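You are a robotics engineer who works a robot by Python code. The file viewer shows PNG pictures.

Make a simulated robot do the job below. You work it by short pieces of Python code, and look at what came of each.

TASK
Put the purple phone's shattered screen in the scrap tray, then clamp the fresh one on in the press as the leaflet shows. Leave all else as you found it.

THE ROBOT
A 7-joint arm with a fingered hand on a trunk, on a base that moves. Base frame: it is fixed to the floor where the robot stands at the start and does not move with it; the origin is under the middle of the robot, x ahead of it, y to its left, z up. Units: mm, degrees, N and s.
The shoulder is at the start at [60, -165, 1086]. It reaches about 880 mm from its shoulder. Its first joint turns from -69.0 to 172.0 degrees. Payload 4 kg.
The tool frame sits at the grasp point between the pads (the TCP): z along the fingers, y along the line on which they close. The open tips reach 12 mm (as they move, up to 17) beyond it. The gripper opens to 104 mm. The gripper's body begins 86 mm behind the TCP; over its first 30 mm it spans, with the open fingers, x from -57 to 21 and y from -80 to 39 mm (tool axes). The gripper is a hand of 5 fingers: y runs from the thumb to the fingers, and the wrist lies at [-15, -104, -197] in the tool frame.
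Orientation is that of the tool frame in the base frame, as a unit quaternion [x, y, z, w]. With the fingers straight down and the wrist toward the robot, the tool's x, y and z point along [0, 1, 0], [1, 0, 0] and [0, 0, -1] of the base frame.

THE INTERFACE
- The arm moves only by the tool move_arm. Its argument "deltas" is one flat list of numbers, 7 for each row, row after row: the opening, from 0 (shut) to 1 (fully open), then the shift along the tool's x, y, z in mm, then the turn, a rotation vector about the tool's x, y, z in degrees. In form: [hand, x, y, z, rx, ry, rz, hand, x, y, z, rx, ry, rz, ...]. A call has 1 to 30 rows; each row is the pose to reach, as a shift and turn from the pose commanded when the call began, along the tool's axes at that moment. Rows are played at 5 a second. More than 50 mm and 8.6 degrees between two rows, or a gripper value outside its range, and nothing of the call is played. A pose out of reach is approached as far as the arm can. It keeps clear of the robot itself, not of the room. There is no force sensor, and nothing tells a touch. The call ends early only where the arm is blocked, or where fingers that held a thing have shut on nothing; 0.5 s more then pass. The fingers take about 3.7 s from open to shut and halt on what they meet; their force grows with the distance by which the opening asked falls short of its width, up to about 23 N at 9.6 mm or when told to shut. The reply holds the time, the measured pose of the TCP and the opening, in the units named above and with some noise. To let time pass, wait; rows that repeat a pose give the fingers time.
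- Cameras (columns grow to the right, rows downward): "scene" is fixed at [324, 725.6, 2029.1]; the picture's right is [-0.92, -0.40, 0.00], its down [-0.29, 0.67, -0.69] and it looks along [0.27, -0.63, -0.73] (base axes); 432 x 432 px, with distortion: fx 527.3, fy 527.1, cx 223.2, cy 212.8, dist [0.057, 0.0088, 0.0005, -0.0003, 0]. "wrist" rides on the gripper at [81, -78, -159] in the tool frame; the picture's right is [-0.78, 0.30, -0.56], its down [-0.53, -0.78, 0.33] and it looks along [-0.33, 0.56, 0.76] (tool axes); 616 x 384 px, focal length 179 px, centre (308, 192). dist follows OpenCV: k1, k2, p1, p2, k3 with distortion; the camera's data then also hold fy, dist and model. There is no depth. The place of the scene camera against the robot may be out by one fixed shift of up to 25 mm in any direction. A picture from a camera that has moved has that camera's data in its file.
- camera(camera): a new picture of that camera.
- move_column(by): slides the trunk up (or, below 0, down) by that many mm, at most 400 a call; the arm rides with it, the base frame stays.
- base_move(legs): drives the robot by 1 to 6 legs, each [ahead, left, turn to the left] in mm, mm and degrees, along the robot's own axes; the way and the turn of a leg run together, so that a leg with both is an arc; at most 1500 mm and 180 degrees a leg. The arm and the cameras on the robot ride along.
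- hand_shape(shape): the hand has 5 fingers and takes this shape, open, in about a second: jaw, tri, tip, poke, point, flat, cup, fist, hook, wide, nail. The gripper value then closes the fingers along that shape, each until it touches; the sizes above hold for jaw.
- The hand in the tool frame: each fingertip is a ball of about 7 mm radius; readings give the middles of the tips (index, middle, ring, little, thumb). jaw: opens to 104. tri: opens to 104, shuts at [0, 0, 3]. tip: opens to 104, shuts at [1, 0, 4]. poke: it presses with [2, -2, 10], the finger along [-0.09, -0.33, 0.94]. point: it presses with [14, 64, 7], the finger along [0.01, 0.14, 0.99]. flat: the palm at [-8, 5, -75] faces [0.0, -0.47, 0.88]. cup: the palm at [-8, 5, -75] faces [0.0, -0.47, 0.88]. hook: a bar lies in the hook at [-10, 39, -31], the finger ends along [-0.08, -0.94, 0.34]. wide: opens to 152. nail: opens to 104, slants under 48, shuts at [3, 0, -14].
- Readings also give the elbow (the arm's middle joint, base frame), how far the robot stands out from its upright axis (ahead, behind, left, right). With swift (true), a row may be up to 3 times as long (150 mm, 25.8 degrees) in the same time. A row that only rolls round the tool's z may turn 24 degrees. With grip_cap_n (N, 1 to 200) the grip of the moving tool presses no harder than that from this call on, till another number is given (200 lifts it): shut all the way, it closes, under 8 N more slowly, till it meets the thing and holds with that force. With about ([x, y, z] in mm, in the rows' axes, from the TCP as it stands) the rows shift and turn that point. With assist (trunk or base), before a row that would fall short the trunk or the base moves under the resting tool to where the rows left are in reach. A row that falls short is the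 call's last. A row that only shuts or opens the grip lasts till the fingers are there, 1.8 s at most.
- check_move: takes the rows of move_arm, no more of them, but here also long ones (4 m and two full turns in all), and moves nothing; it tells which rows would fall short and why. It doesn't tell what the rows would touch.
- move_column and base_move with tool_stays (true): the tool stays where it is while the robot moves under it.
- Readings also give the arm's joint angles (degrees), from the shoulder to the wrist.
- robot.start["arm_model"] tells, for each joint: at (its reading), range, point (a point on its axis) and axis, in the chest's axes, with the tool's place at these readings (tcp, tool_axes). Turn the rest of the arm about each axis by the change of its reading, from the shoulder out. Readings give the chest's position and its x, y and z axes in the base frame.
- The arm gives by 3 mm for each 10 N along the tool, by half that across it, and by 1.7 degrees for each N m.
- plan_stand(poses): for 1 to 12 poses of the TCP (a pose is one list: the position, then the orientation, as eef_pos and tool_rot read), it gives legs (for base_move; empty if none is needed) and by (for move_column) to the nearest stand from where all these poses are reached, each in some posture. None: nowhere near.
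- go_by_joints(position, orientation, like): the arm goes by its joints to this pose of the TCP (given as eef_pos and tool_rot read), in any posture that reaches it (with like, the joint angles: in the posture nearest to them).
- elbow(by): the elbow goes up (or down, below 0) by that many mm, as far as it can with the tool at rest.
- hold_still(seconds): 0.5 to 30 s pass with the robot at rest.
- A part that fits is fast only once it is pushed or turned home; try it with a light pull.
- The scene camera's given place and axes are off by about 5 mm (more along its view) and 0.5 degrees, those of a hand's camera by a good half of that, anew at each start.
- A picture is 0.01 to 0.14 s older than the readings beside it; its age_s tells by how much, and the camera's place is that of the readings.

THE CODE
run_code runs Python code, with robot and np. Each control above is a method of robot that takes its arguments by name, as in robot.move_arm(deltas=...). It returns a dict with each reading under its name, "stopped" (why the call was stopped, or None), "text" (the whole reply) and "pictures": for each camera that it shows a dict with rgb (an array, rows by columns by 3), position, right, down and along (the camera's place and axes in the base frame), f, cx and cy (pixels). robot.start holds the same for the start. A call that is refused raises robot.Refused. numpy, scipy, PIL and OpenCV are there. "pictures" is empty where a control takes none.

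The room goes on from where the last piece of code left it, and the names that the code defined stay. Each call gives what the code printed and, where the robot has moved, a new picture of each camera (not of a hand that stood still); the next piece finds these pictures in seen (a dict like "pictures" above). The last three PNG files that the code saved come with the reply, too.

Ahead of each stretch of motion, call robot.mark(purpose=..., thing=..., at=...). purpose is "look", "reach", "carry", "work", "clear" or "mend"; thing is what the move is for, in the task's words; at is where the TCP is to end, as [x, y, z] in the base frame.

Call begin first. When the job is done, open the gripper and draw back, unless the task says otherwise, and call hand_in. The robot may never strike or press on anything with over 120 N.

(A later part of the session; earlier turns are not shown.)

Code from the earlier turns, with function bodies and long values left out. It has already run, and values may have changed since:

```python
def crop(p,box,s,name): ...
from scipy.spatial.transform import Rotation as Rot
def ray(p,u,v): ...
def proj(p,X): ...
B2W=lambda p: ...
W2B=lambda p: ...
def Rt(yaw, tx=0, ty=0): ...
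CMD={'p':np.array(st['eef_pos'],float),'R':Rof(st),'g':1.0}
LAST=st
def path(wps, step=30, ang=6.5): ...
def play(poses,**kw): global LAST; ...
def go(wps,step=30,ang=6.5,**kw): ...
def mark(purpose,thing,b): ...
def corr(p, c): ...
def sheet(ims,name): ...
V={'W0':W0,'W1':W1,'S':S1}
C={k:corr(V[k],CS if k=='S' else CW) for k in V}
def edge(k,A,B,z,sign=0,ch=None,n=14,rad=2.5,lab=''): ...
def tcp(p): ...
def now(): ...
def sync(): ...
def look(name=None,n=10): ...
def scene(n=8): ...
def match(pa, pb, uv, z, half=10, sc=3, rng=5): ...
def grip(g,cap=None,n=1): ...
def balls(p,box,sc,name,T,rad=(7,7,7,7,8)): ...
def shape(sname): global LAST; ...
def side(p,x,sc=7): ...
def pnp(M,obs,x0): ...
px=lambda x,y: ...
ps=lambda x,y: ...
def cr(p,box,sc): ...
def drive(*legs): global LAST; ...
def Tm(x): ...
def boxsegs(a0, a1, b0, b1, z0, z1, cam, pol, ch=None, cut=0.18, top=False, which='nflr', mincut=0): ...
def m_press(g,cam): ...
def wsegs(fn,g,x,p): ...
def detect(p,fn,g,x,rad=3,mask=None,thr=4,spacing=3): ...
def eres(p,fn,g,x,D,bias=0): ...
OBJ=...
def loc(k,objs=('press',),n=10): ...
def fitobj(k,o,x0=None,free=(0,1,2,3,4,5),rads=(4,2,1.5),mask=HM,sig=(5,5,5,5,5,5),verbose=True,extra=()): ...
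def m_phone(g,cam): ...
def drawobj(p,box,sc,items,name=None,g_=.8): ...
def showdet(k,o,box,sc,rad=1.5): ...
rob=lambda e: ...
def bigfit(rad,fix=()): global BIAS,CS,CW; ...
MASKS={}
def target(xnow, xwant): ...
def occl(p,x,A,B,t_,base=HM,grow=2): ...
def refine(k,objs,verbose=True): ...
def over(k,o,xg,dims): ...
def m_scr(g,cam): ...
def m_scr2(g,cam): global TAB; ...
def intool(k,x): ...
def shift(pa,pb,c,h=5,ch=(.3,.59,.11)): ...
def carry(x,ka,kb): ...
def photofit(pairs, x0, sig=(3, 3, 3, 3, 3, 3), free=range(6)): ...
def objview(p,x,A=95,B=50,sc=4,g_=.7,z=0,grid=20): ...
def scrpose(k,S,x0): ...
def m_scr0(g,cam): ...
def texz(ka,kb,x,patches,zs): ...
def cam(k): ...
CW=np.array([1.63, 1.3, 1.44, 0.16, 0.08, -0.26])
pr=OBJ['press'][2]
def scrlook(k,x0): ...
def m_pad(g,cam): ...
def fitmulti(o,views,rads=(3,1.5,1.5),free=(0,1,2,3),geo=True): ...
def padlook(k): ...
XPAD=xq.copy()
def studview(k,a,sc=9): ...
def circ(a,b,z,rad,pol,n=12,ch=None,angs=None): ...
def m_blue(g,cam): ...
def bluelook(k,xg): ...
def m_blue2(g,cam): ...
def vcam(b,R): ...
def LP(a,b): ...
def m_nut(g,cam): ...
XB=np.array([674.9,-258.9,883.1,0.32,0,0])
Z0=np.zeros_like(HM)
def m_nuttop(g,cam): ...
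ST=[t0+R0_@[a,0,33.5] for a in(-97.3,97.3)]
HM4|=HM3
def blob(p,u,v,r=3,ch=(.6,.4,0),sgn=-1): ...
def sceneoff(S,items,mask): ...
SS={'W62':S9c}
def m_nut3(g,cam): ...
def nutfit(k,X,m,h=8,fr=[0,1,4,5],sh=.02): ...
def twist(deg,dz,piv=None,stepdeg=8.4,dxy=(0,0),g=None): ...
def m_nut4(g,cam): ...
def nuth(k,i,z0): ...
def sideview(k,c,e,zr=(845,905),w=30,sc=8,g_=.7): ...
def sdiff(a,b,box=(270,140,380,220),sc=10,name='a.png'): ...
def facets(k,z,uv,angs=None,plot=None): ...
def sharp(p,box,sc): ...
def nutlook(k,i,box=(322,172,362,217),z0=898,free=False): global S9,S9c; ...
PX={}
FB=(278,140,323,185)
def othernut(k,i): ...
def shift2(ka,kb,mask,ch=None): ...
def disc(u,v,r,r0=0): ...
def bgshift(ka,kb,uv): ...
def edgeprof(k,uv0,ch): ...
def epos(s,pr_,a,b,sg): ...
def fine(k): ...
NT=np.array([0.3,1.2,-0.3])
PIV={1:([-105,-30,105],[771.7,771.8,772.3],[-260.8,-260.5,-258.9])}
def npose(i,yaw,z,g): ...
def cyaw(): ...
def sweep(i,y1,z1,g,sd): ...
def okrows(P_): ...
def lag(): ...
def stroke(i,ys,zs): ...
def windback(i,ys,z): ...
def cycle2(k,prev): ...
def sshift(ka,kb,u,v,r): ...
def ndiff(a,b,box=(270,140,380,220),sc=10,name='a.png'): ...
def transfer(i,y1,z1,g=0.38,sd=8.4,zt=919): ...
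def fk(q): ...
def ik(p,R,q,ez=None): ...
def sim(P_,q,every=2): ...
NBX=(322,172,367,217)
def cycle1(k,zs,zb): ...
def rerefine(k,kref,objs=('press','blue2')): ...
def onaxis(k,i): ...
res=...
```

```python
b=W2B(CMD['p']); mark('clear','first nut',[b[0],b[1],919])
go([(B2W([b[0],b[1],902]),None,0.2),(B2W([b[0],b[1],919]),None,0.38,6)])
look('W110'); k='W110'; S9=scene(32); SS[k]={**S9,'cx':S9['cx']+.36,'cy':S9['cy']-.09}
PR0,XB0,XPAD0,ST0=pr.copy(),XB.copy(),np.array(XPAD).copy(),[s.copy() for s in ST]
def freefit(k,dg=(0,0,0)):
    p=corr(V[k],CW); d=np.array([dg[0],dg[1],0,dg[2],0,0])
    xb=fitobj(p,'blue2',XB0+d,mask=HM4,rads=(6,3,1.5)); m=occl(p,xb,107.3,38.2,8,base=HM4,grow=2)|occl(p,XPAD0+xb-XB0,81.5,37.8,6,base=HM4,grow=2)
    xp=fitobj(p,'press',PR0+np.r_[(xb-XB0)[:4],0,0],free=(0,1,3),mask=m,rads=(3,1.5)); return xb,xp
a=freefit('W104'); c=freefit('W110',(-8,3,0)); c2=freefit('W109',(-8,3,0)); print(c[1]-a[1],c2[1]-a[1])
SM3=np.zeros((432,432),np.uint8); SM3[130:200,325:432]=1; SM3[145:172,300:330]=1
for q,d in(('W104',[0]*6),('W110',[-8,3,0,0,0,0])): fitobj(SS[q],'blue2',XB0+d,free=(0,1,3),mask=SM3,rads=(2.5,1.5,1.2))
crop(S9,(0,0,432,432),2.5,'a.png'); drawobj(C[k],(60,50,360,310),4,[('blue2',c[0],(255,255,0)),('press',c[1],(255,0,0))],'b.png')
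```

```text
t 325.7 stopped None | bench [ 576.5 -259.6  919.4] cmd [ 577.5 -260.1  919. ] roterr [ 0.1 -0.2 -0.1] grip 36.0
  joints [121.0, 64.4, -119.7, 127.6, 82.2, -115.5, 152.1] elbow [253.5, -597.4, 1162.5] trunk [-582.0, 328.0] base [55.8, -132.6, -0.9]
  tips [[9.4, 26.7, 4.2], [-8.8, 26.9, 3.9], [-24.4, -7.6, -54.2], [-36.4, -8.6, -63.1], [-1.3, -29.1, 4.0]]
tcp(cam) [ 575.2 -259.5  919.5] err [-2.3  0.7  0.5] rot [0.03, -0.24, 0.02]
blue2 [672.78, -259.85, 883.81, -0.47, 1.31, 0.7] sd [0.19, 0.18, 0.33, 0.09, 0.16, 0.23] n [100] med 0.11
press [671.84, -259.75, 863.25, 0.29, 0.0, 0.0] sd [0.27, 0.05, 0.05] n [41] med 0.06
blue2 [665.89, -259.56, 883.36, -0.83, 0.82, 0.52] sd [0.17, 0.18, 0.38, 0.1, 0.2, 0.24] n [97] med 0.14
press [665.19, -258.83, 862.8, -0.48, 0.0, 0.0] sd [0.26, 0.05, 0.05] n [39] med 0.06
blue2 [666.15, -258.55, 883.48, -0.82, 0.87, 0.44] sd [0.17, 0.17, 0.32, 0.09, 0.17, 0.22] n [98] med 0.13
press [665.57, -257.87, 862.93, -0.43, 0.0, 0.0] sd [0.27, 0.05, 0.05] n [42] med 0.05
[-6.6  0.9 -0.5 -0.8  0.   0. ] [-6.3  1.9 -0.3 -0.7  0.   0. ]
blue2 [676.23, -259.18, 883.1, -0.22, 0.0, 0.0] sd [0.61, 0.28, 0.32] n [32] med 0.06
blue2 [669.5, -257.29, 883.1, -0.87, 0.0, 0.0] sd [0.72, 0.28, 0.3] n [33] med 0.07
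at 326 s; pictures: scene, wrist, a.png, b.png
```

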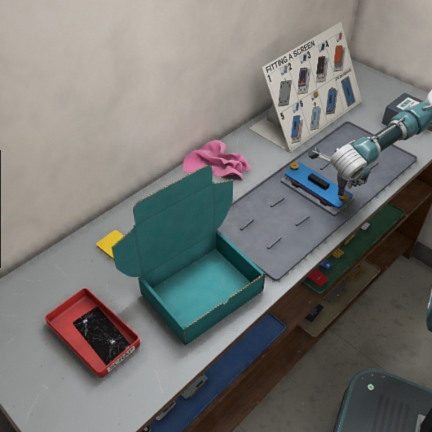

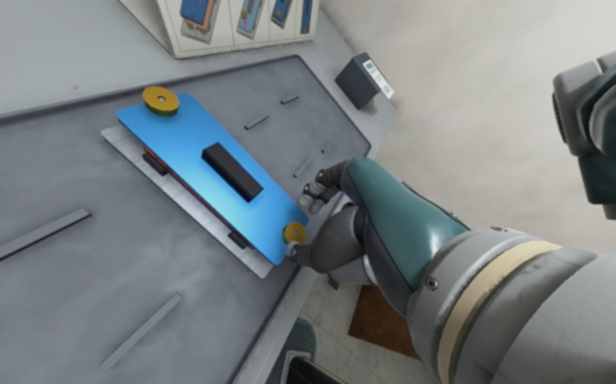

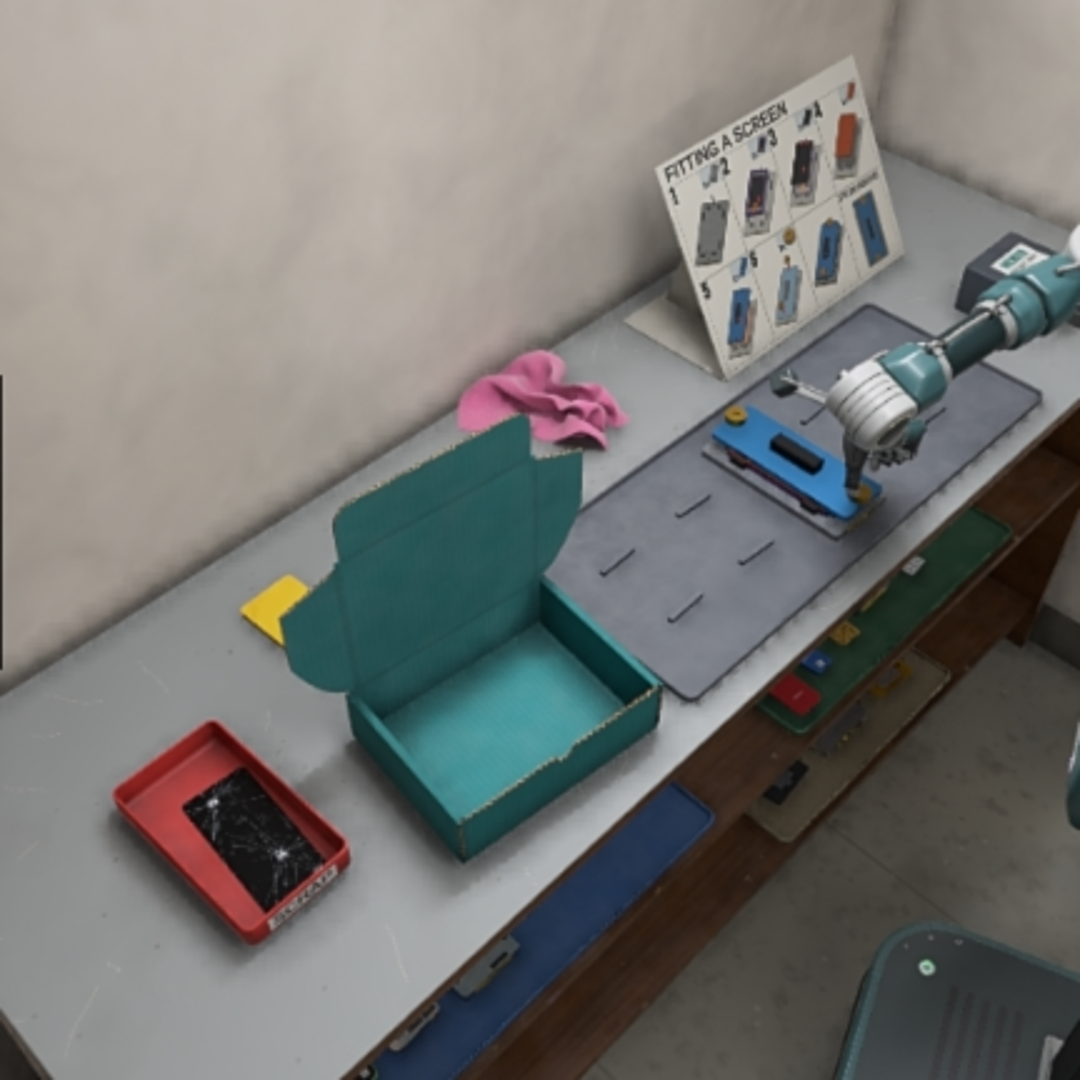

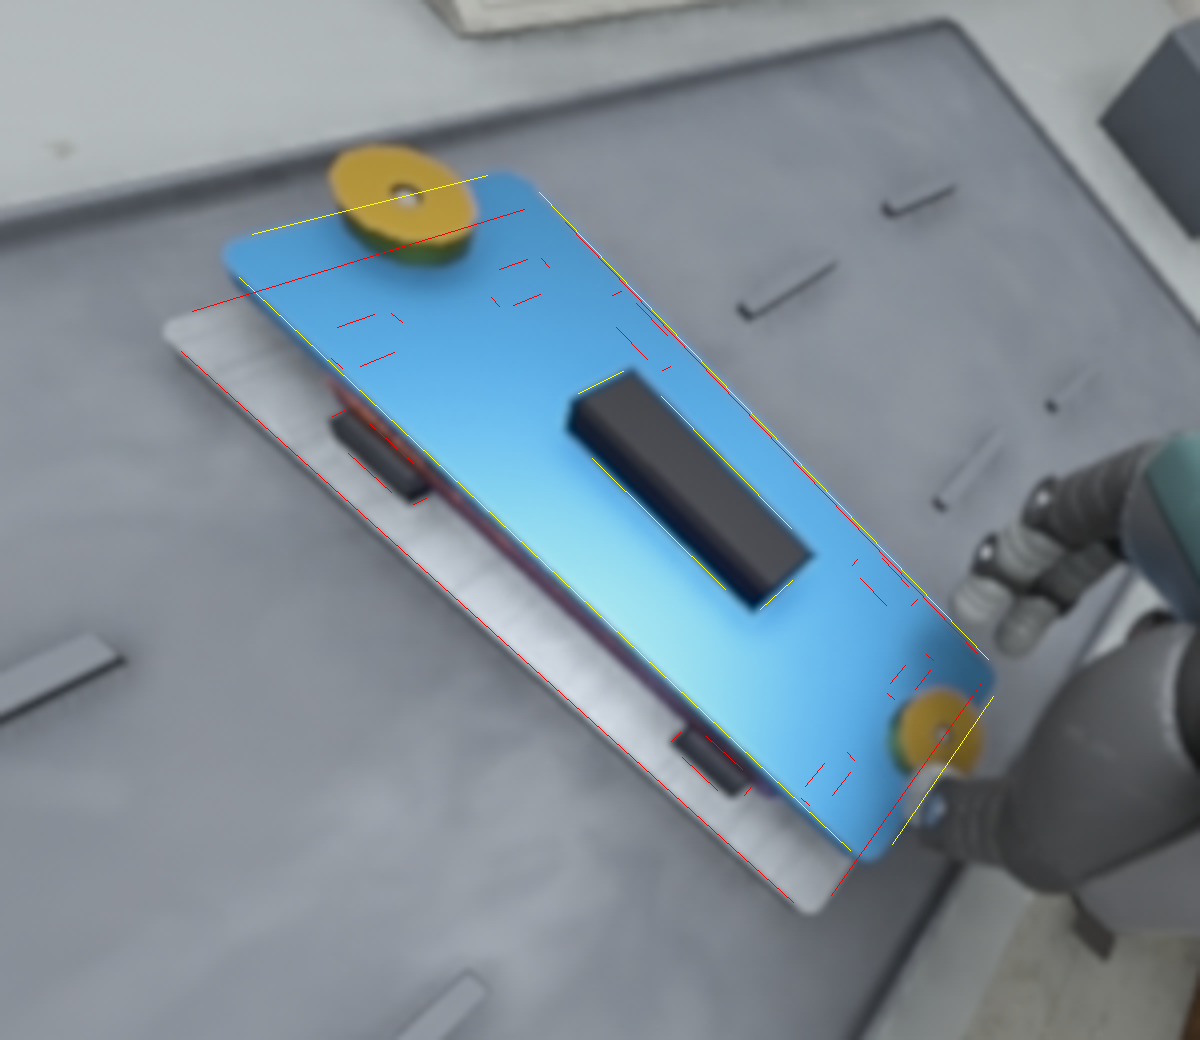

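```python
def setpress(d):
    global pr,XB,XPAD,ST
    pr=PR0+np.array([d[0],d[1],0,d[2],0,0]); Rz=Rot.from_euler('z',d[2],degrees=True).as_matrix(); T=lambda X:pr[:3]+Rz@(np.array(X[:3])-PR0[:3])
    XB=np.r_[T(XB0+[.9,0,0,0,0,0]),XB0[3]+d[2]-.3,0,0]; XPAD=np.r_[T(XPAD0),XPAD0[3]+d[2],XPAD0[4:]]; ST=[T(s) for s in ST0]
    OBJ['press'][2]=pr; OBJ['blue2'][2]=XB
setpress((-6.5,1.7,-0.75)); print(ST)
PIV0={i:tuple(list(a) for a in PIV[i]) for i in PIV}
for i in (0,1):
    d=ST[i]-ST0[i]; PIV[i]=(PIV0[i][0],[u+d[0] for u in PIV0[i][1]],[v+d[1] for v in PIV0[i][2]])
k='W110'; MASKS[k,'blue2']=HM4; MASKS[k,'press']=occl(C[k],XB,107.3,38.2,8,base=HM4,grow=2)|occl(C[k],XPAD,81.5,37.8,6,base=HM4,grow=2); refine(k,['press','blue2'])
def othernut(k,i,z0=896,m=Z0,angs=np.arange(0,360,2.)):
    OBJ['n4'][2]=np.r_[ST[i][:2],z0,0,0,0]; g,x=fitmulti('n4',[(C[k],m)],free=(0,1)); uv=proj(C[k],B2W(x[:3]))[0]
    o,d=ray(C[k],*uv); s_=(B2W(ST[i])-o)[:2]@d[:2]/(d[:2]@d[:2]); print('  nut',i,'on axis',W2B(o+s_*d).round(2).tolist()); facets(k,x[2],uv,angs); return uv
othernut(k,1); othernut(k,0,m=disc(292,250,11).astype(np.uint8),angs=None)
pe,Re,_=npose(1,92,896.8,.38); pu=pe.copy(); pu[2]=919
mark('reach','second nut',W2B(pe))
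P_=path([(B2W([690,-259,921]),Rt(0,-1,.5),.38),(pu,Rt(76,-1,.5),.38),(pe,Re,.38,11.2)],30,8.45); print(len(P_))
if okrows(P_): play(P_); nutlook('W111',1,FB); othernut('W111',0)
else: sim(P_,np.array(LAST['joint angles']))
```

```text
[array([ 572.1, -256.4,  896. ]), array([ 766. , -257.8,  896. ])]
W110 dv [-3.69, 0.08, -1.55, 0.23, 0.05, 0.14] [('press', 33, 0.33), ('blue2', 91, 0.25)] 
  TCP [578.45, -257.29, 918.75] err [0.92, 2.85, -0.25] rot [-0.22, -0.13, 0.01]
n4 [13.88, 12.0, 2.5] [765.95, -257.71, 896.0, 0.0, 0.0, 0.0] sd [0.06, 4.0, 4.0, 0.08, 0.09] [(24, 0.2)]
  nut 1 on axis [766.03, -257.8, 895.87]
W110 yaw -74.9 amp 0.059 vertex phase tool 3.0 [ 4.  1. 13.] bench 18.1
n4 [13.7, 12.0, 2.5] [572.79, -255.35, 896.0, 0.0, 0.0, 0.0] sd [0.11, 4.0, 4.0, 0.13, 0.17] [(18, 0.2)]
  nut 0 on axis [572.13, -256.41, 894.07]
W110 yaw -74.9 amp 0.031 vertex phase tool 3.3 [ 7.  2. 27.] bench 18.5
20
t 330.8 stopped None | bench [ 764.5 -262.   896.9] cmd [ 766.3 -259.7  896.8] roterr [-0.3  0.1 -0.2] grip 38.0
  joints [105.2, 62.8, -113.5, 63.4, 138.3, -75.2, -79.7] elbow [277.5, -593.8, 1124.1] trunk [-582.0, 328.0] base [55.9, -132.8, -0.9]
  tips [[9.4, 26.7, 4.2], [-8.8, 26.9, 3.9], [-24.4, -7.6, -54.2], [-36.5, -8.3, -63.1], [-0.3, -27.4, 2.9]]
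tcp(cam) [ 764.1 -259.3  898.2] err [-2.2  0.4  1.4] rot [-0.33, 0.12, -0.08]
W111 dv [2.32, 2.37, -1.08, -0.08, -0.17, 0.15] [('press', 40, 0.24), ('blue2', 104, 0.27)] 
  TCP [766.48, -261.46, 899.04] err [0.19, -1.74, 2.24] rot [-0.23, 0.31, 0.03]
n4 [13.44, 12.0, 2.5] [765.04, -258.71, 899.37, 0.0, 0.0, 0.0] sd [0.08, 4.0, 4.0, 0.1, 0.12] [(21, 0.12)]
px [303.57, 222.01] on stud axis [765.89, -257.71, 897.52] stud [766.02, -257.82, 896.05]
W111 yaw 92.1 amp 0.056 vertex phase tool 16.2 [19. 16. 15.] bench 18.3
n4 [14.09, 12.0, 2.5] [571.13, -255.32, 896.0, 0.0, 0.0, 0.0] sd [0.04, 4.0, 4.0, 0.06, 0.07] [(24, 0.21)]
  nut 0 on axis [572.26, -256.17, 897.5]
W111 yaw 92.1 amp 0.177 vertex phase tool 11.7 [14. 10. 12.] bench 13.8
at 331 s; pictures: scene, wrist, a.png, b.png
```

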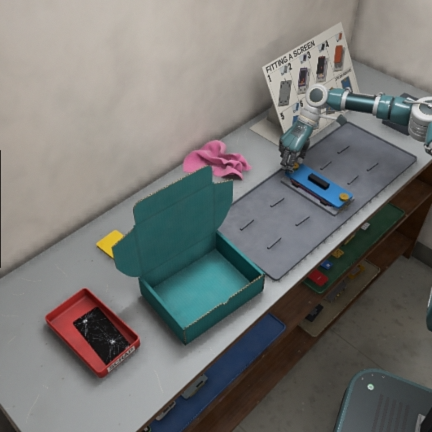

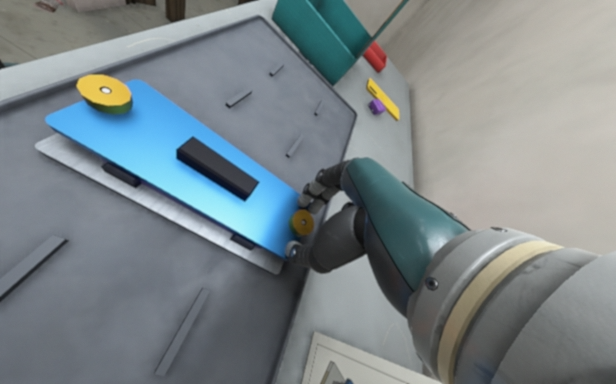

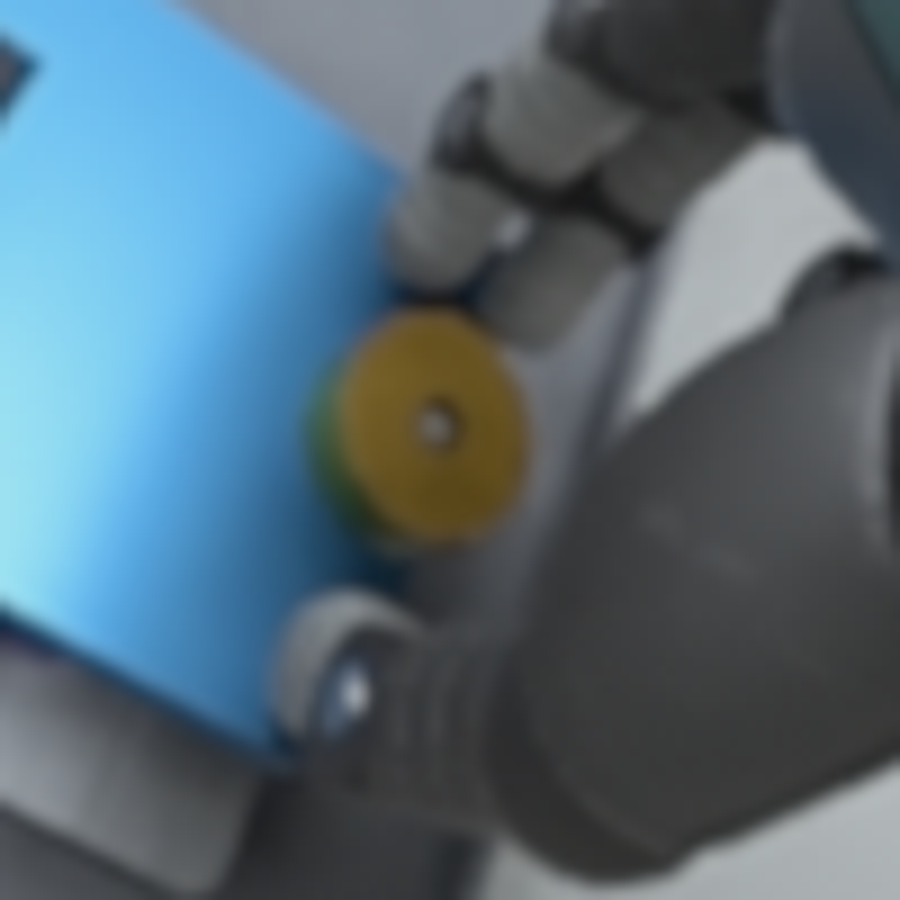

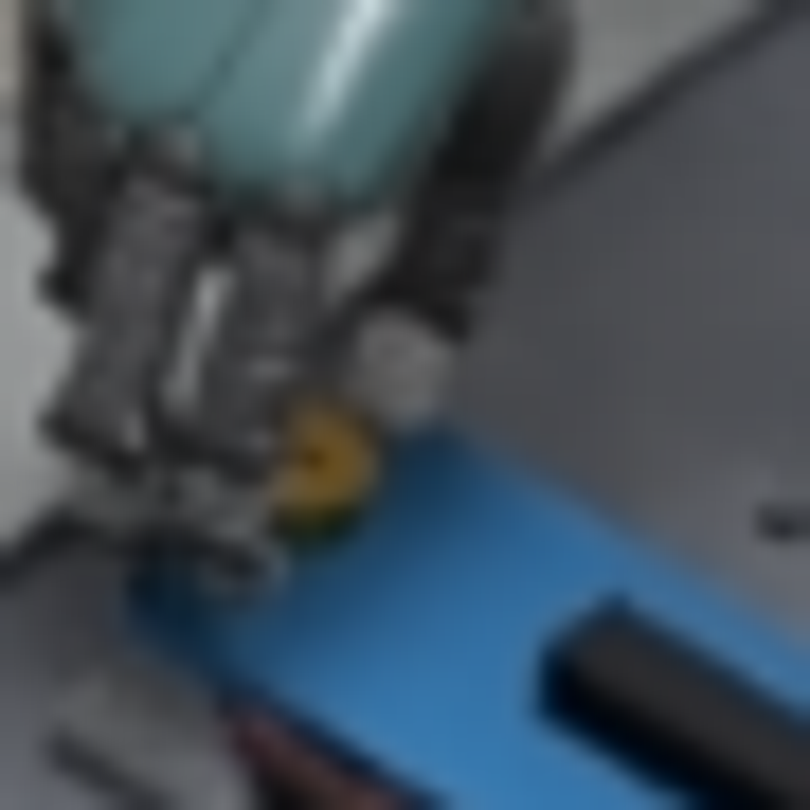

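```python
print(CMD, cyaw())
print({k:v for k,v in LAST.items() if k not in('pictures',)})
print(ST, PIV)
```

```text
{'p': array([ 618.7, -521.4,  896.8]), 'R': array([[-0.9,  0.3, -0. ],
       [ 0.3,  0.9,  0. ],
       [ 0. ,  0. , -1. ]]), 'g': 0.38} 91.99127257837621
{'stopped': None, 'text': "time: 330.8\neef_pos: [616.2, -522.9, 896.9]\ntool_rot: [0.167, 0.986, 0.012, -0.003]\ngrip_width: 38.0\nshape: tri\nfingertips: [[9.4, 26.7, 4.2], [-8.8, 26.9, 3.9], [-24.4, -7.6, -54.2], [-36.5, -8.3, -63.1], [-0.3, -27.4, 2.9]]\njoint angles: [105.2, 62.8, -113.5, 63.4, 138.3, -75.2, -79.7]\nelbow: [277.5, -593.8, 1124.1]\njoints allow a turn about the tool's z of: [250.0, -60.0]\ntrunk travel left (down, up): [-582.0, 328.0]\nrobot x, y, heading: [55.9, -132.8, -0.9]\nstands out: [634.0, 240.0, 240.0, 548.0]\nchest position: [57.8, -136.8, 1086.3]\nchest axes: [[0.9999, -0.0133, -0.0024], [0.0133, 0.9999, 0.004], [0.0024, -0.004, 1.0]]", 'time': 330.8, 'eef_pos': [616.2, -522.9, 896.9], 'tool_rot': [0.167, 0.986, 0.012, -0.003], 'grip_width': 38.0, 'shape': 'tri', 'fingertips': [[9.4, 26.7, 4.2], [-8.8, 26.9, 3.9], [-24.4, -7.6, -54.2], [-36.5, -8.3, -63.1], [-0.3, -27.4, 2.9]], 'joint angles': [105.2, 62.8, -113.5, 63.4, 138.3, -75.2, -79.7], 'elbow': [277.5, -593.8, 1124.1], "joints allow a turn about the tool's z of": [250.0, -60.0], 'trunk travel left (down, up)': [-582.0, 328.0], 'robot x, y, heading': [55.9, -132.8, -0.9], 'stands out': [634.0, 240.0, 240.0, 548.0], 'chest position': [57.8, -136.8, 1086.3], 'chest axes': [[0.9999, -0.0133, -0.0024], [0.0133, 0.9999, 0.004], [0.0024, -0.004, 1.0]]}
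[array([ 572.1, -256.4,  896. ]), array([ 766. , -257.8,  896. ])] {1: ([-105, -30, 105], [np.float64(765.3988630110023), np.float64(765.4988630110023), np.float64(765.9988630110023)], [np.float64(-260.3736444209488), np.float64(-260.07364442094877), np.float64(-258.3736444209488)]), 0: ([-90, -15, 60, 120, 180], [np.float64(571.5010082311607), np.float64(572.1010082311607), np.float64(572.5010082311607), np.float64(571.7010082311607), np.float64(570.6010082311607)], [np.float64(-258.23525296303944), np.float64(-258.33525296303947), np.float64(-256.6352529630395), np.float64(-256.43525296303943), np.float64(-256.93525296303943)])}
at 331 s; pictures: none, as the robot has not moved
```

```python
nutlook('W112',1,FB)
print(W2B(CMD['p']), W2B(npose(1,92,896.8,.38)[0]), NT)
from PIL import Image
Image.fromarray(np.clip(C['W112']['rgb'],0,255).astype('uint8')).resize((1232,768),Image.LANCZOS).save('c.png')
```

```text
tcp(cam) [ 764.1 -259.3  898.2] err [-2.2  0.4  1.4] rot [-0.33, 0.12, -0.08]
W112 dv [2.31, 2.36, -1.08, -0.08, -0.16, 0.16] [('press', 40, 0.25), ('blue2', 104, 0.26)] 
  TCP [766.47, -261.46, 899.04] err [0.18, -1.74, 2.24] rot [-0.23, 0.31, 0.03]
n4 [13.43, 12.0, 2.5] [765.01, -258.67, 899.37, 0.0, 0.0, 0.0] sd [0.08, 4.0, 4.0, 0.1, 0.12] [(21, 0.12)]
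px [303.56, 221.97] on stud axis [765.85, -257.68, 897.53] stud [766.02, -257.82, 896.05]
W112 yaw 92.1 amp 0.068 vertex phase tool 16.0 [18. 15. 15.] bench 18.1
[ 766.3 -259.7  896.8] [ 766.3 -259.7  896.8] [ 0.3  1.2 -0.3]
at 331 s; pictures: a.png, b.png, c.png
```

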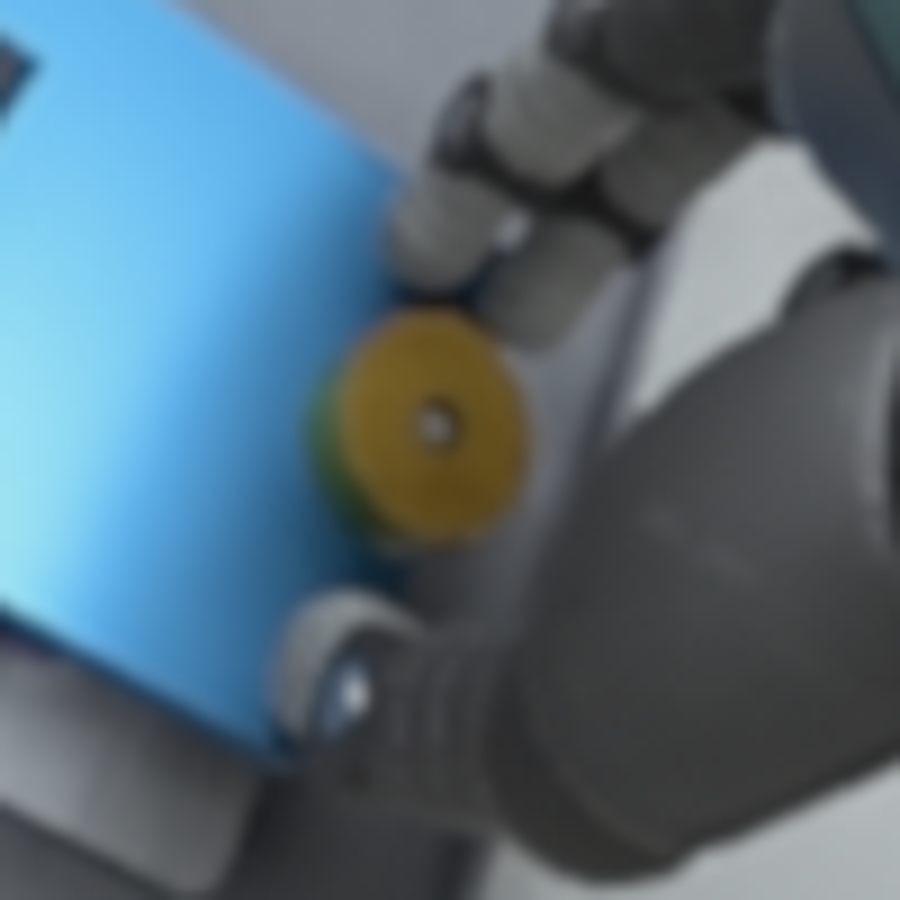

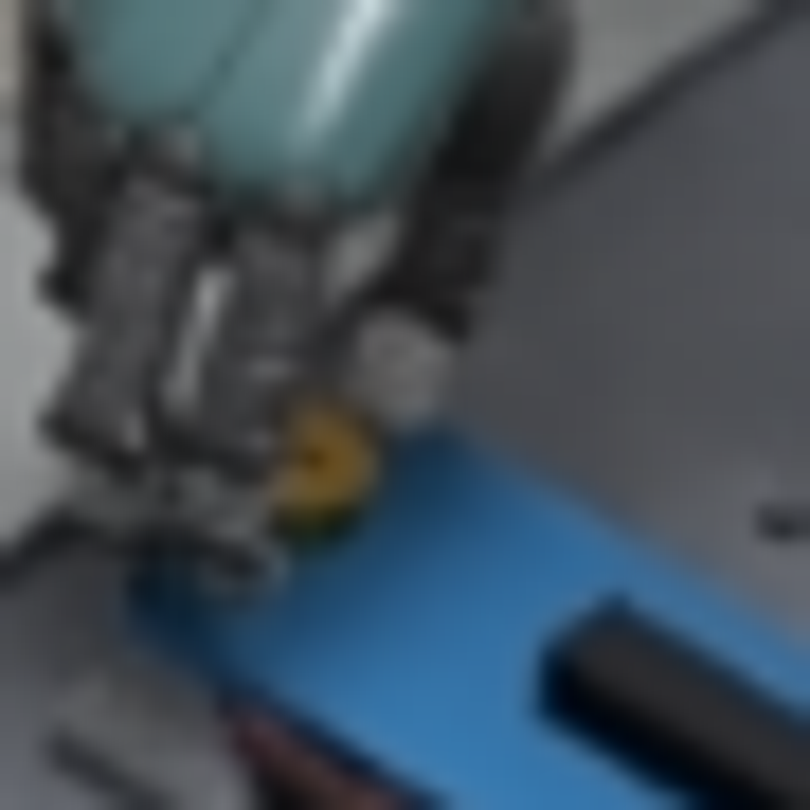

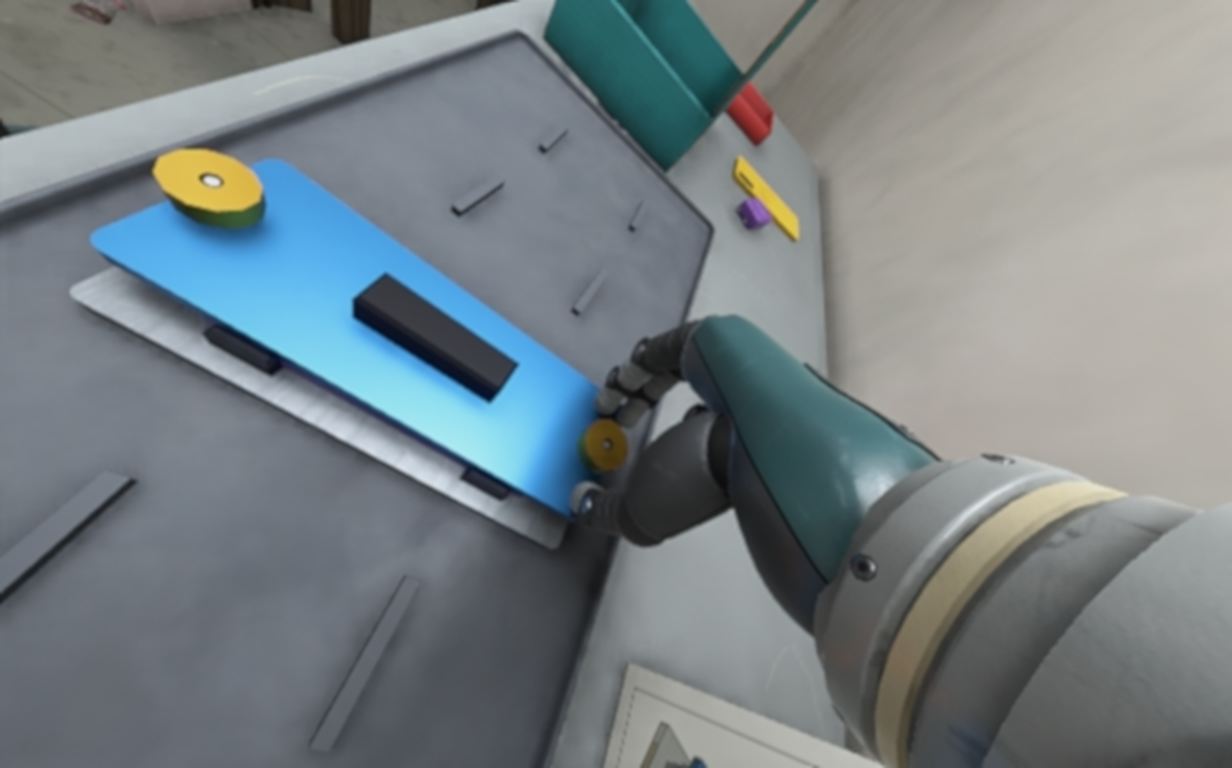

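```python
print([(k,np.round(v,1).tolist()) for k,v in list(PX.items())[-30:]])
ys,us,vs=PIV[1]; PIV[1]=(ys,us,[vs[0]+.4,vs[1]+.5,vs[2]+1.2])
mark('work','second nut',(766,-258,896))
play([npose(1,92,896.6,0.0)],grip_cap_n=18)
nutlook('W113',1,FB)
print(stroke(1,(-28,),(896.2,)))
nutlook('W114',1,FB)
```

```text
[('W82', [305.2, 222.7]), ('W83', [305.5, 223.5]), ('W84', [303.6, 222.8]), ('W85', [303.3, 223.2]), ('W86', [304.0, 223.0]), ('W87', [304.6, 222.9]), ('W88', [302.7, 223.7]), ('W89', [303.0, 223.1]), ('W90', [304.0, 223.1]), ('W91', [304.5, 222.7]), ('W92', [301.6, 223.0]), ('W93', [304.3, 223.3]), ('W94', [304.1, 223.3]), ('W95', [304.6, 222.5]), ('W96', [304.8, 221.1]), ('W97', [303.0, 225.1]), ('W98', [303.9, 222.2]), ('W99', [303.7, 222.9]), ('W100', [303.3, 223.4]), ('W101', [302.7, 223.0]), ('W102', [303.6, 223.4]), ('W103', [303.9, 223.1]), ('W104', [304.0, 223.5]), ('W105', [304.2, 223.3]), ('W106', [303.5, 223.0]), ('W107', [303.2, 224.3]), ('W108', [301.9, 223.0]), ('W109', [303.8, 222.4]), ('W111', [303.6, 222.0]), ('W112', [303.6, 222.0])]
t 331.5 stopped None | bench [ 765.5 -260.3  898.4] cmd [ 766.3 -258.6  896.6] roterr [-0.2  0.1 -0.1] grip 22.3
  joints [105.1, 62.6, -113.4, 63.4, 138.3, -75.1, -79.6] elbow [275.7, -593.8, 1124.2] trunk [-582.0, 328.0] base [55.9, -132.8, -0.9]
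  tips [[9.3, 19.1, 4.0], [-9.0, 18.6, 4.0], [-24.4, -7.6, -54.2], [-36.5, -8.3, -63.1], [-0.5, -20.5, 2.8]]
tcp(cam) [ 765.5 -258.5  898.1] err [-0.8  0.1  1.5] rot [-0.25, -0.04, -0.04]
W113 dv [1.61, 1.81, -1.24, -0.03, -0.25, 0.26] [('press', 40, 0.24), ('blue2', 106, 0.33)] 
  TCP [766.67, -260.44, 898.74] err [0.38, -1.85, 2.14] rot [-0.18, 0.28, 0.09]
n4 [13.41, 12.0, 2.5] [765.18, -258.78, 899.07, 0.0, 0.0, 0.0] sd [0.08, 4.0, 4.0, 0.1, 0.14] [(20, 0.11)]
px [303.19, 222.85] on stud axis [766.02, -257.82, 897.26] stud [766.02, -257.82, 896.05]
W113 yaw 92.1 amp 0.028 vertex phase tool 18.1 [17. 30. 18.] bench 20.1
t 334.0 stopped None | bench [ 763.8 -259.1  897.1] cmd [ 764.3 -259.2  896.2] roterr [-0.1  0.1 -0.2] grip 18.8
  joints [114.4, 65.6, -119.7, 102.9, 59.1, -77.7, 90.3] elbow [254.1, -604.9, 1141.7] trunk [-582.0, 328.0] base [55.9, -132.8, -0.9]
  tips [[8.7, 15.8, 3.5], [-8.8, 15.8, 4.0], [-24.8, -3.8, -65.5], [-36.7, -4.7, -70.3], [-0.4, -18.2, 3.7]]
free
tcp(cam) [ 762.8 -258.5  897.1] err [-1.5  0.7  0.9] rot [-0.05, 0.26, -0.11]
W114 dv [-2.32, -1.07, 1.45, 0.07, 0.2, 0.15] [('press', 18, 0.28), ('blue2', 75, 0.15)] 
  TCP [764.72, -257.75, 895.47] err [0.41, 1.49, -0.73] rot [-0.26, 0.21, 0.03]
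n4 [13.56, 12.0, 2.5] [765.93, -257.79, 895.8, 0.0, 0.0, 0.0] sd [0.09, 4.0, 4.0, 0.14, 0.11] [(19, 0.16)]
px [303.68, 223.75] on stud axis [765.96, -257.84, 895.71] stud [766.02, -257.82, 896.05]
W114 yaw -27.9 amp 0.06 vertex phase tool 13.6 [ 6. 18. 15.] bench 15.7
at 334 s; pictures: scene, wrist, a.png, b.png
```

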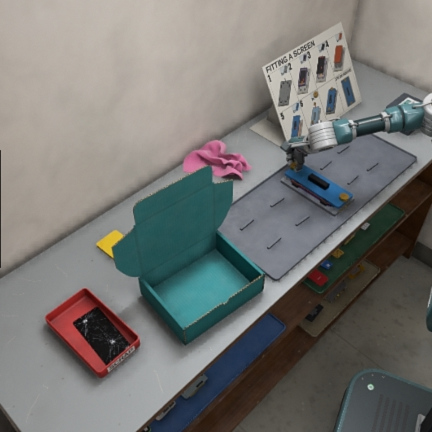

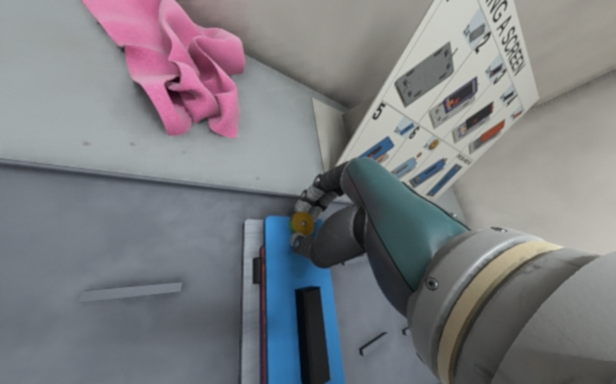

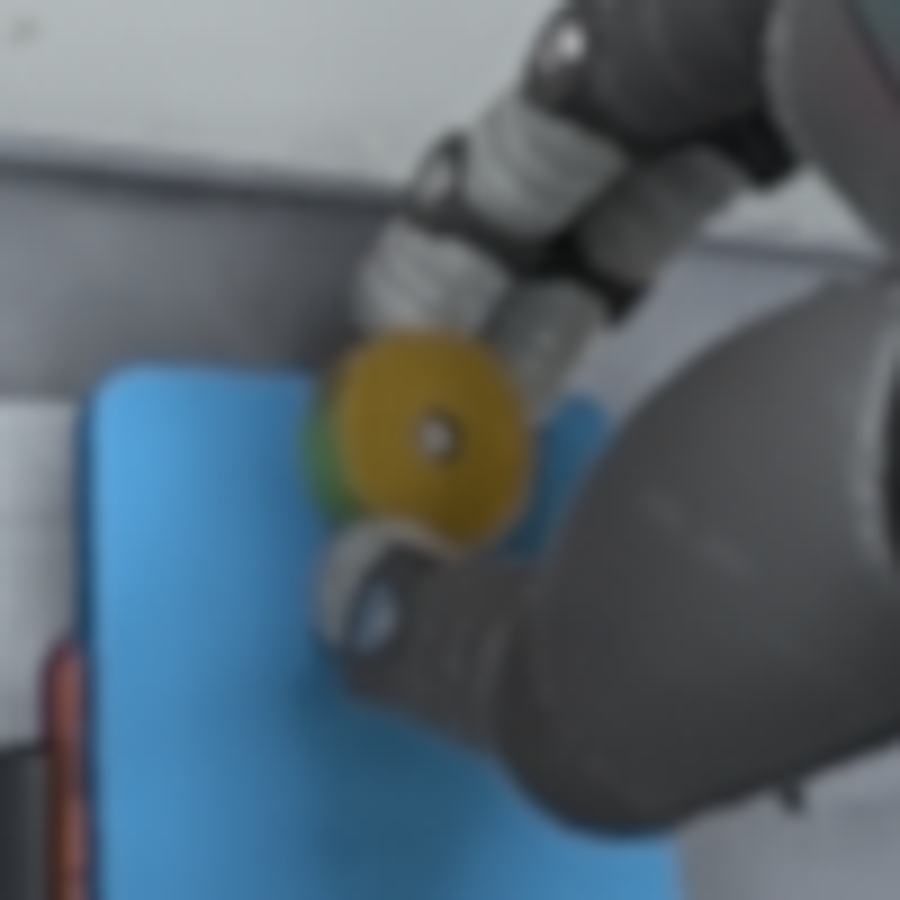

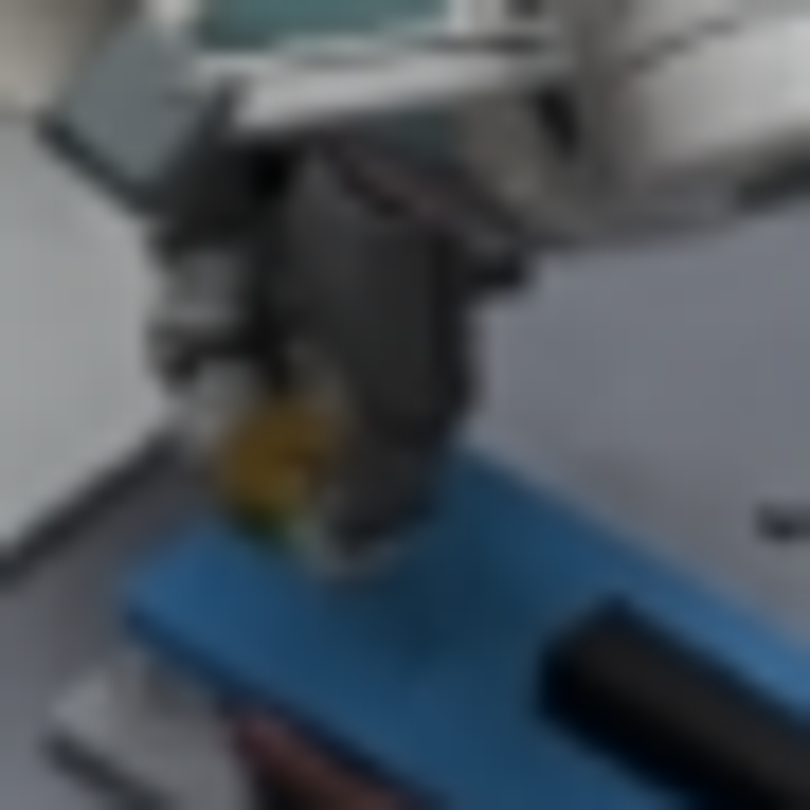

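```python
print(stroke(1,(-73,),(896.1,)))
nutlook('W115',1,FB)
```

```text
t 335.4 stopped None | bench [ 763.1 -258.7  896.8] cmd [ 764.8 -258.7  896.1] roterr [-0.1  0.  -0.2] grip 19.2
  joints [110.0, 50.9, -118.5, 87.6, 72.1, -100.6, 126.3] elbow [325.6, -551.2, 1158.4] trunk [-582.0, 328.0] base [56.0, -132.8, -0.9]
  tips [[8.7, 15.8, 3.5], [-8.8, 15.8, 4.0], [-24.8, -3.8, -65.5], [-36.7, -4.7, -70.3], [-0.4, -18.2, 3.7]]
free
tcp(cam) [ 763.8 -257.7  898.3] err [-1.   1.1  2.2] rot [-0.1, 0.02, -0.19]
W115 dv [-3.14, 0.94, 1.74, -0.06, 0.07, 0.08] [('press', 34, 0.17), ('blue2', 64, 0.18)] 
  TCP [764.63, -256.61, 894.98] err [-0.18, 2.14, -1.12] rot [-0.11, -0.01, -0.07]
n4 [13.62, 12.0, 2.5] [765.05, -257.8, 895.3, 0.0, 0.0, 0.0] sd [0.09, 4.0, 4.0, 0.12, 0.15] [(19, 0.18)]
px [304.09, 223.84] on stud axis [765.22, -257.42, 895.86] stud [766.02, -257.82, 896.05]
W115 yaw -72.8 amp 0.048 vertex phase tool 21.6 [13. 24. 23.] bench 8.9
at 335 s; pictures: scene, wrist, a.png, b.png
```

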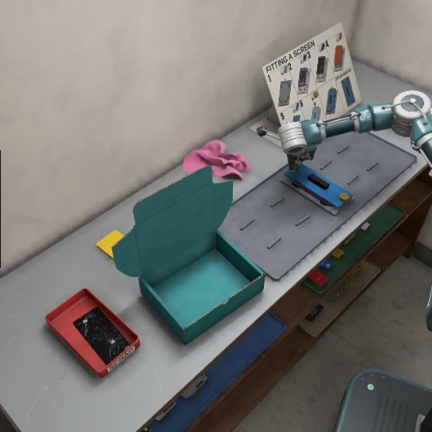

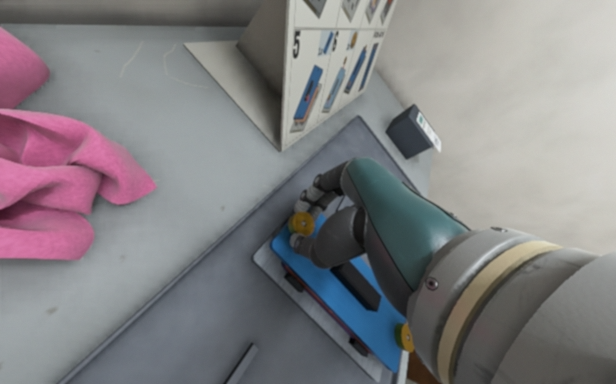

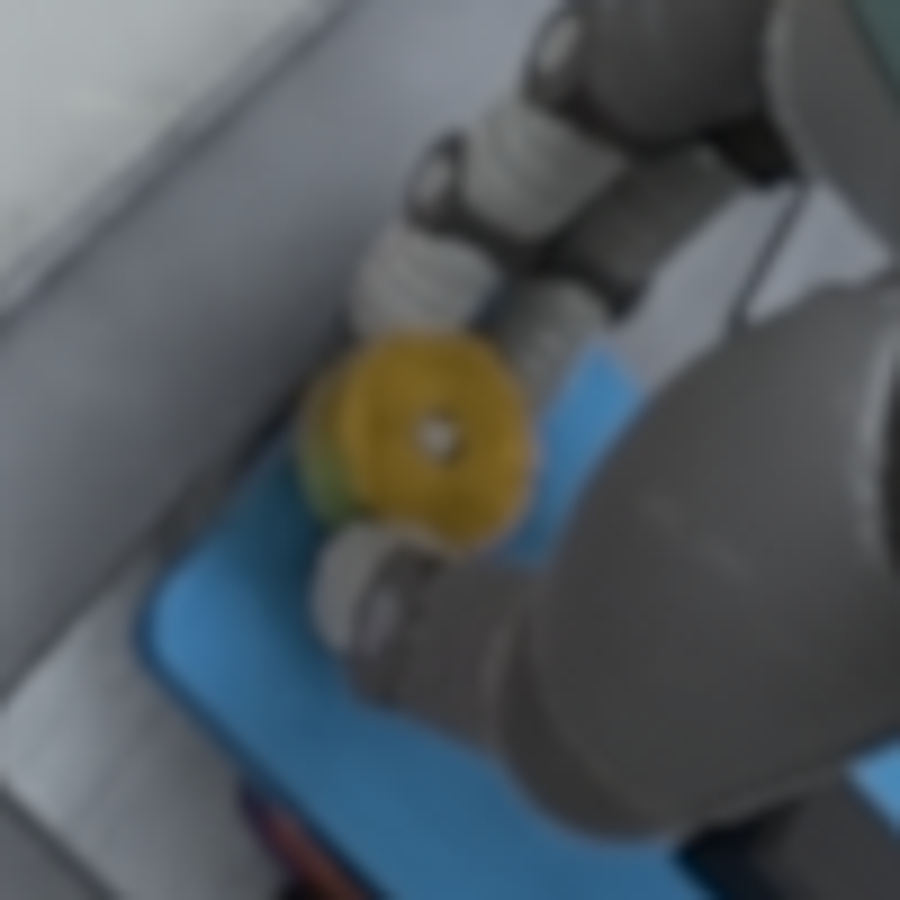

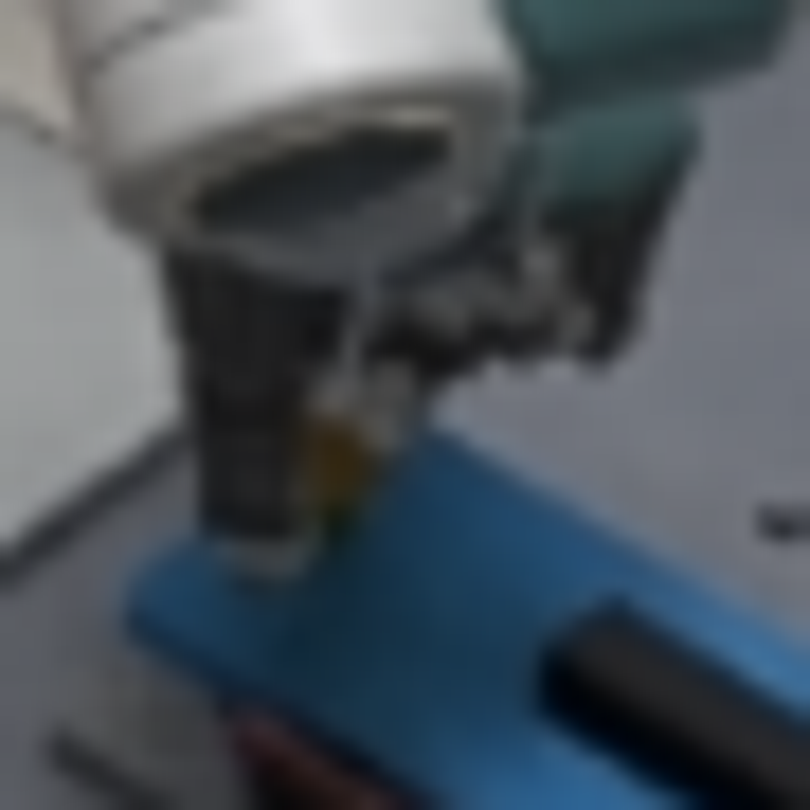

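```python
def trailing():
    t=LAST['fingertips']; return t[4][0]<=-2.0 or t[0][0]>=10
print(stroke(1,(-109,),(896.1,)))
nutlook('W116',1,FB)
if not trailing():
    print(stroke(1,(-145,),(896.1,)))
    nutlook('W117',1,FB)
```

```text
t 336.3 stopped None | bench [ 763.3 -258.3  896.7] cmd [ 765.5 -258.7  896.1] roterr [-0.  -0.3 -0. ] grip 18.7
  joints [103.9, 42.0, -114.6, 66.7, 86.2, -113.4, 148.6] elbow [372.2, -517.6, 1146.1] trunk [-582.0, 328.0] base [55.9, -132.7, -0.9]
  tips [[8.7, 15.8, 3.5], [-8.8, 15.8, 4.0], [-24.8, -3.8, -65.5], [-36.7, -4.7, -70.3], [-0.7, -17.6, 2.8]]
free
tcp(cam) [ 763.2 -257.   895.6] err [-2.3  1.7 -0.5] rot [-0.02, -0.28, 0.12]
W116 dv [-2.05, 0.86, -0.16, -0.02, -0.07, 0.02] [('press', 30, 0.12), ('blue2', 9, 0.62)] 
  TCP [764.93, -256.08, 894.13] err [-0.58, 2.67, -1.97] rot [0.03, -0.23, 0.13]
n4 [12.74, 12.0, 2.5] [764.27, -257.89, 894.45, 0.0, 0.0, 0.0] sd [0.13, 4.0, 4.0, 0.19, 0.18] [(17, 0.18)]
px [304.34, 223.32] on stud axis [765.68, -257.16, 896.66] stud [766.02, -257.82, 896.05]
W116 yaw -109.0 amp 0.161 vertex phase tool 11.3 [10. 15. 12.] bench 22.3
t 337.6 stopped None | bench [ 765.2 -257.2  897.1] cmd [ 766.2 -259.   896.1] roterr [-0.4 -0.  -0.1] grip 18.2
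  joints [104.3, 32.2, -130.0, 43.0, 114.0, -115.6, 167.7] elbow [401.6, -470.7, 1146.9] trunk [-582.0, 328.0] base [55.9, -132.7, -0.9]
  tips [[8.7, 15.8, 3.5], [-8.8, 15.8, 4.0], [-24.8, -3.8, -65.5], [-36.7, -4.7, -70.3], [-4.7, -17.1, 1.6]]
free
tcp(cam) [ 765.2 -256.9  896.2] err [-1.   2.2  0.1] rot [-0.21, -0.03, -0.07]
W117 dv [-1.11, 1.03, -0.21, 0.0, -0.03, 0.0] [('press', 19, 0.14), ('blue2', 11, 0.16)] 
  TCP [766.5, -256.56, 895.34] err [0.3, 2.49, -0.76] rot [-0.2, -0.0, -0.08]
n4 [13.3, 12.0, 2.5] [765.39, -259.18, 895.67, 0.0, 0.0, 0.0] sd [0.11, 4.0, 4.0, 0.2, 0.11] [(17, 0.22)]
px [303.34, 222.23] on stud axis [765.83, -259.25, 896.28] stud [766.02, -257.82, 896.05]
W117 yaw -144.8 amp 0.092 vertex phase tool 7.6 [ 7. 10.  6.] bench 12.8
at 338 s; pictures: scene, wrist, a.png, b.png
```

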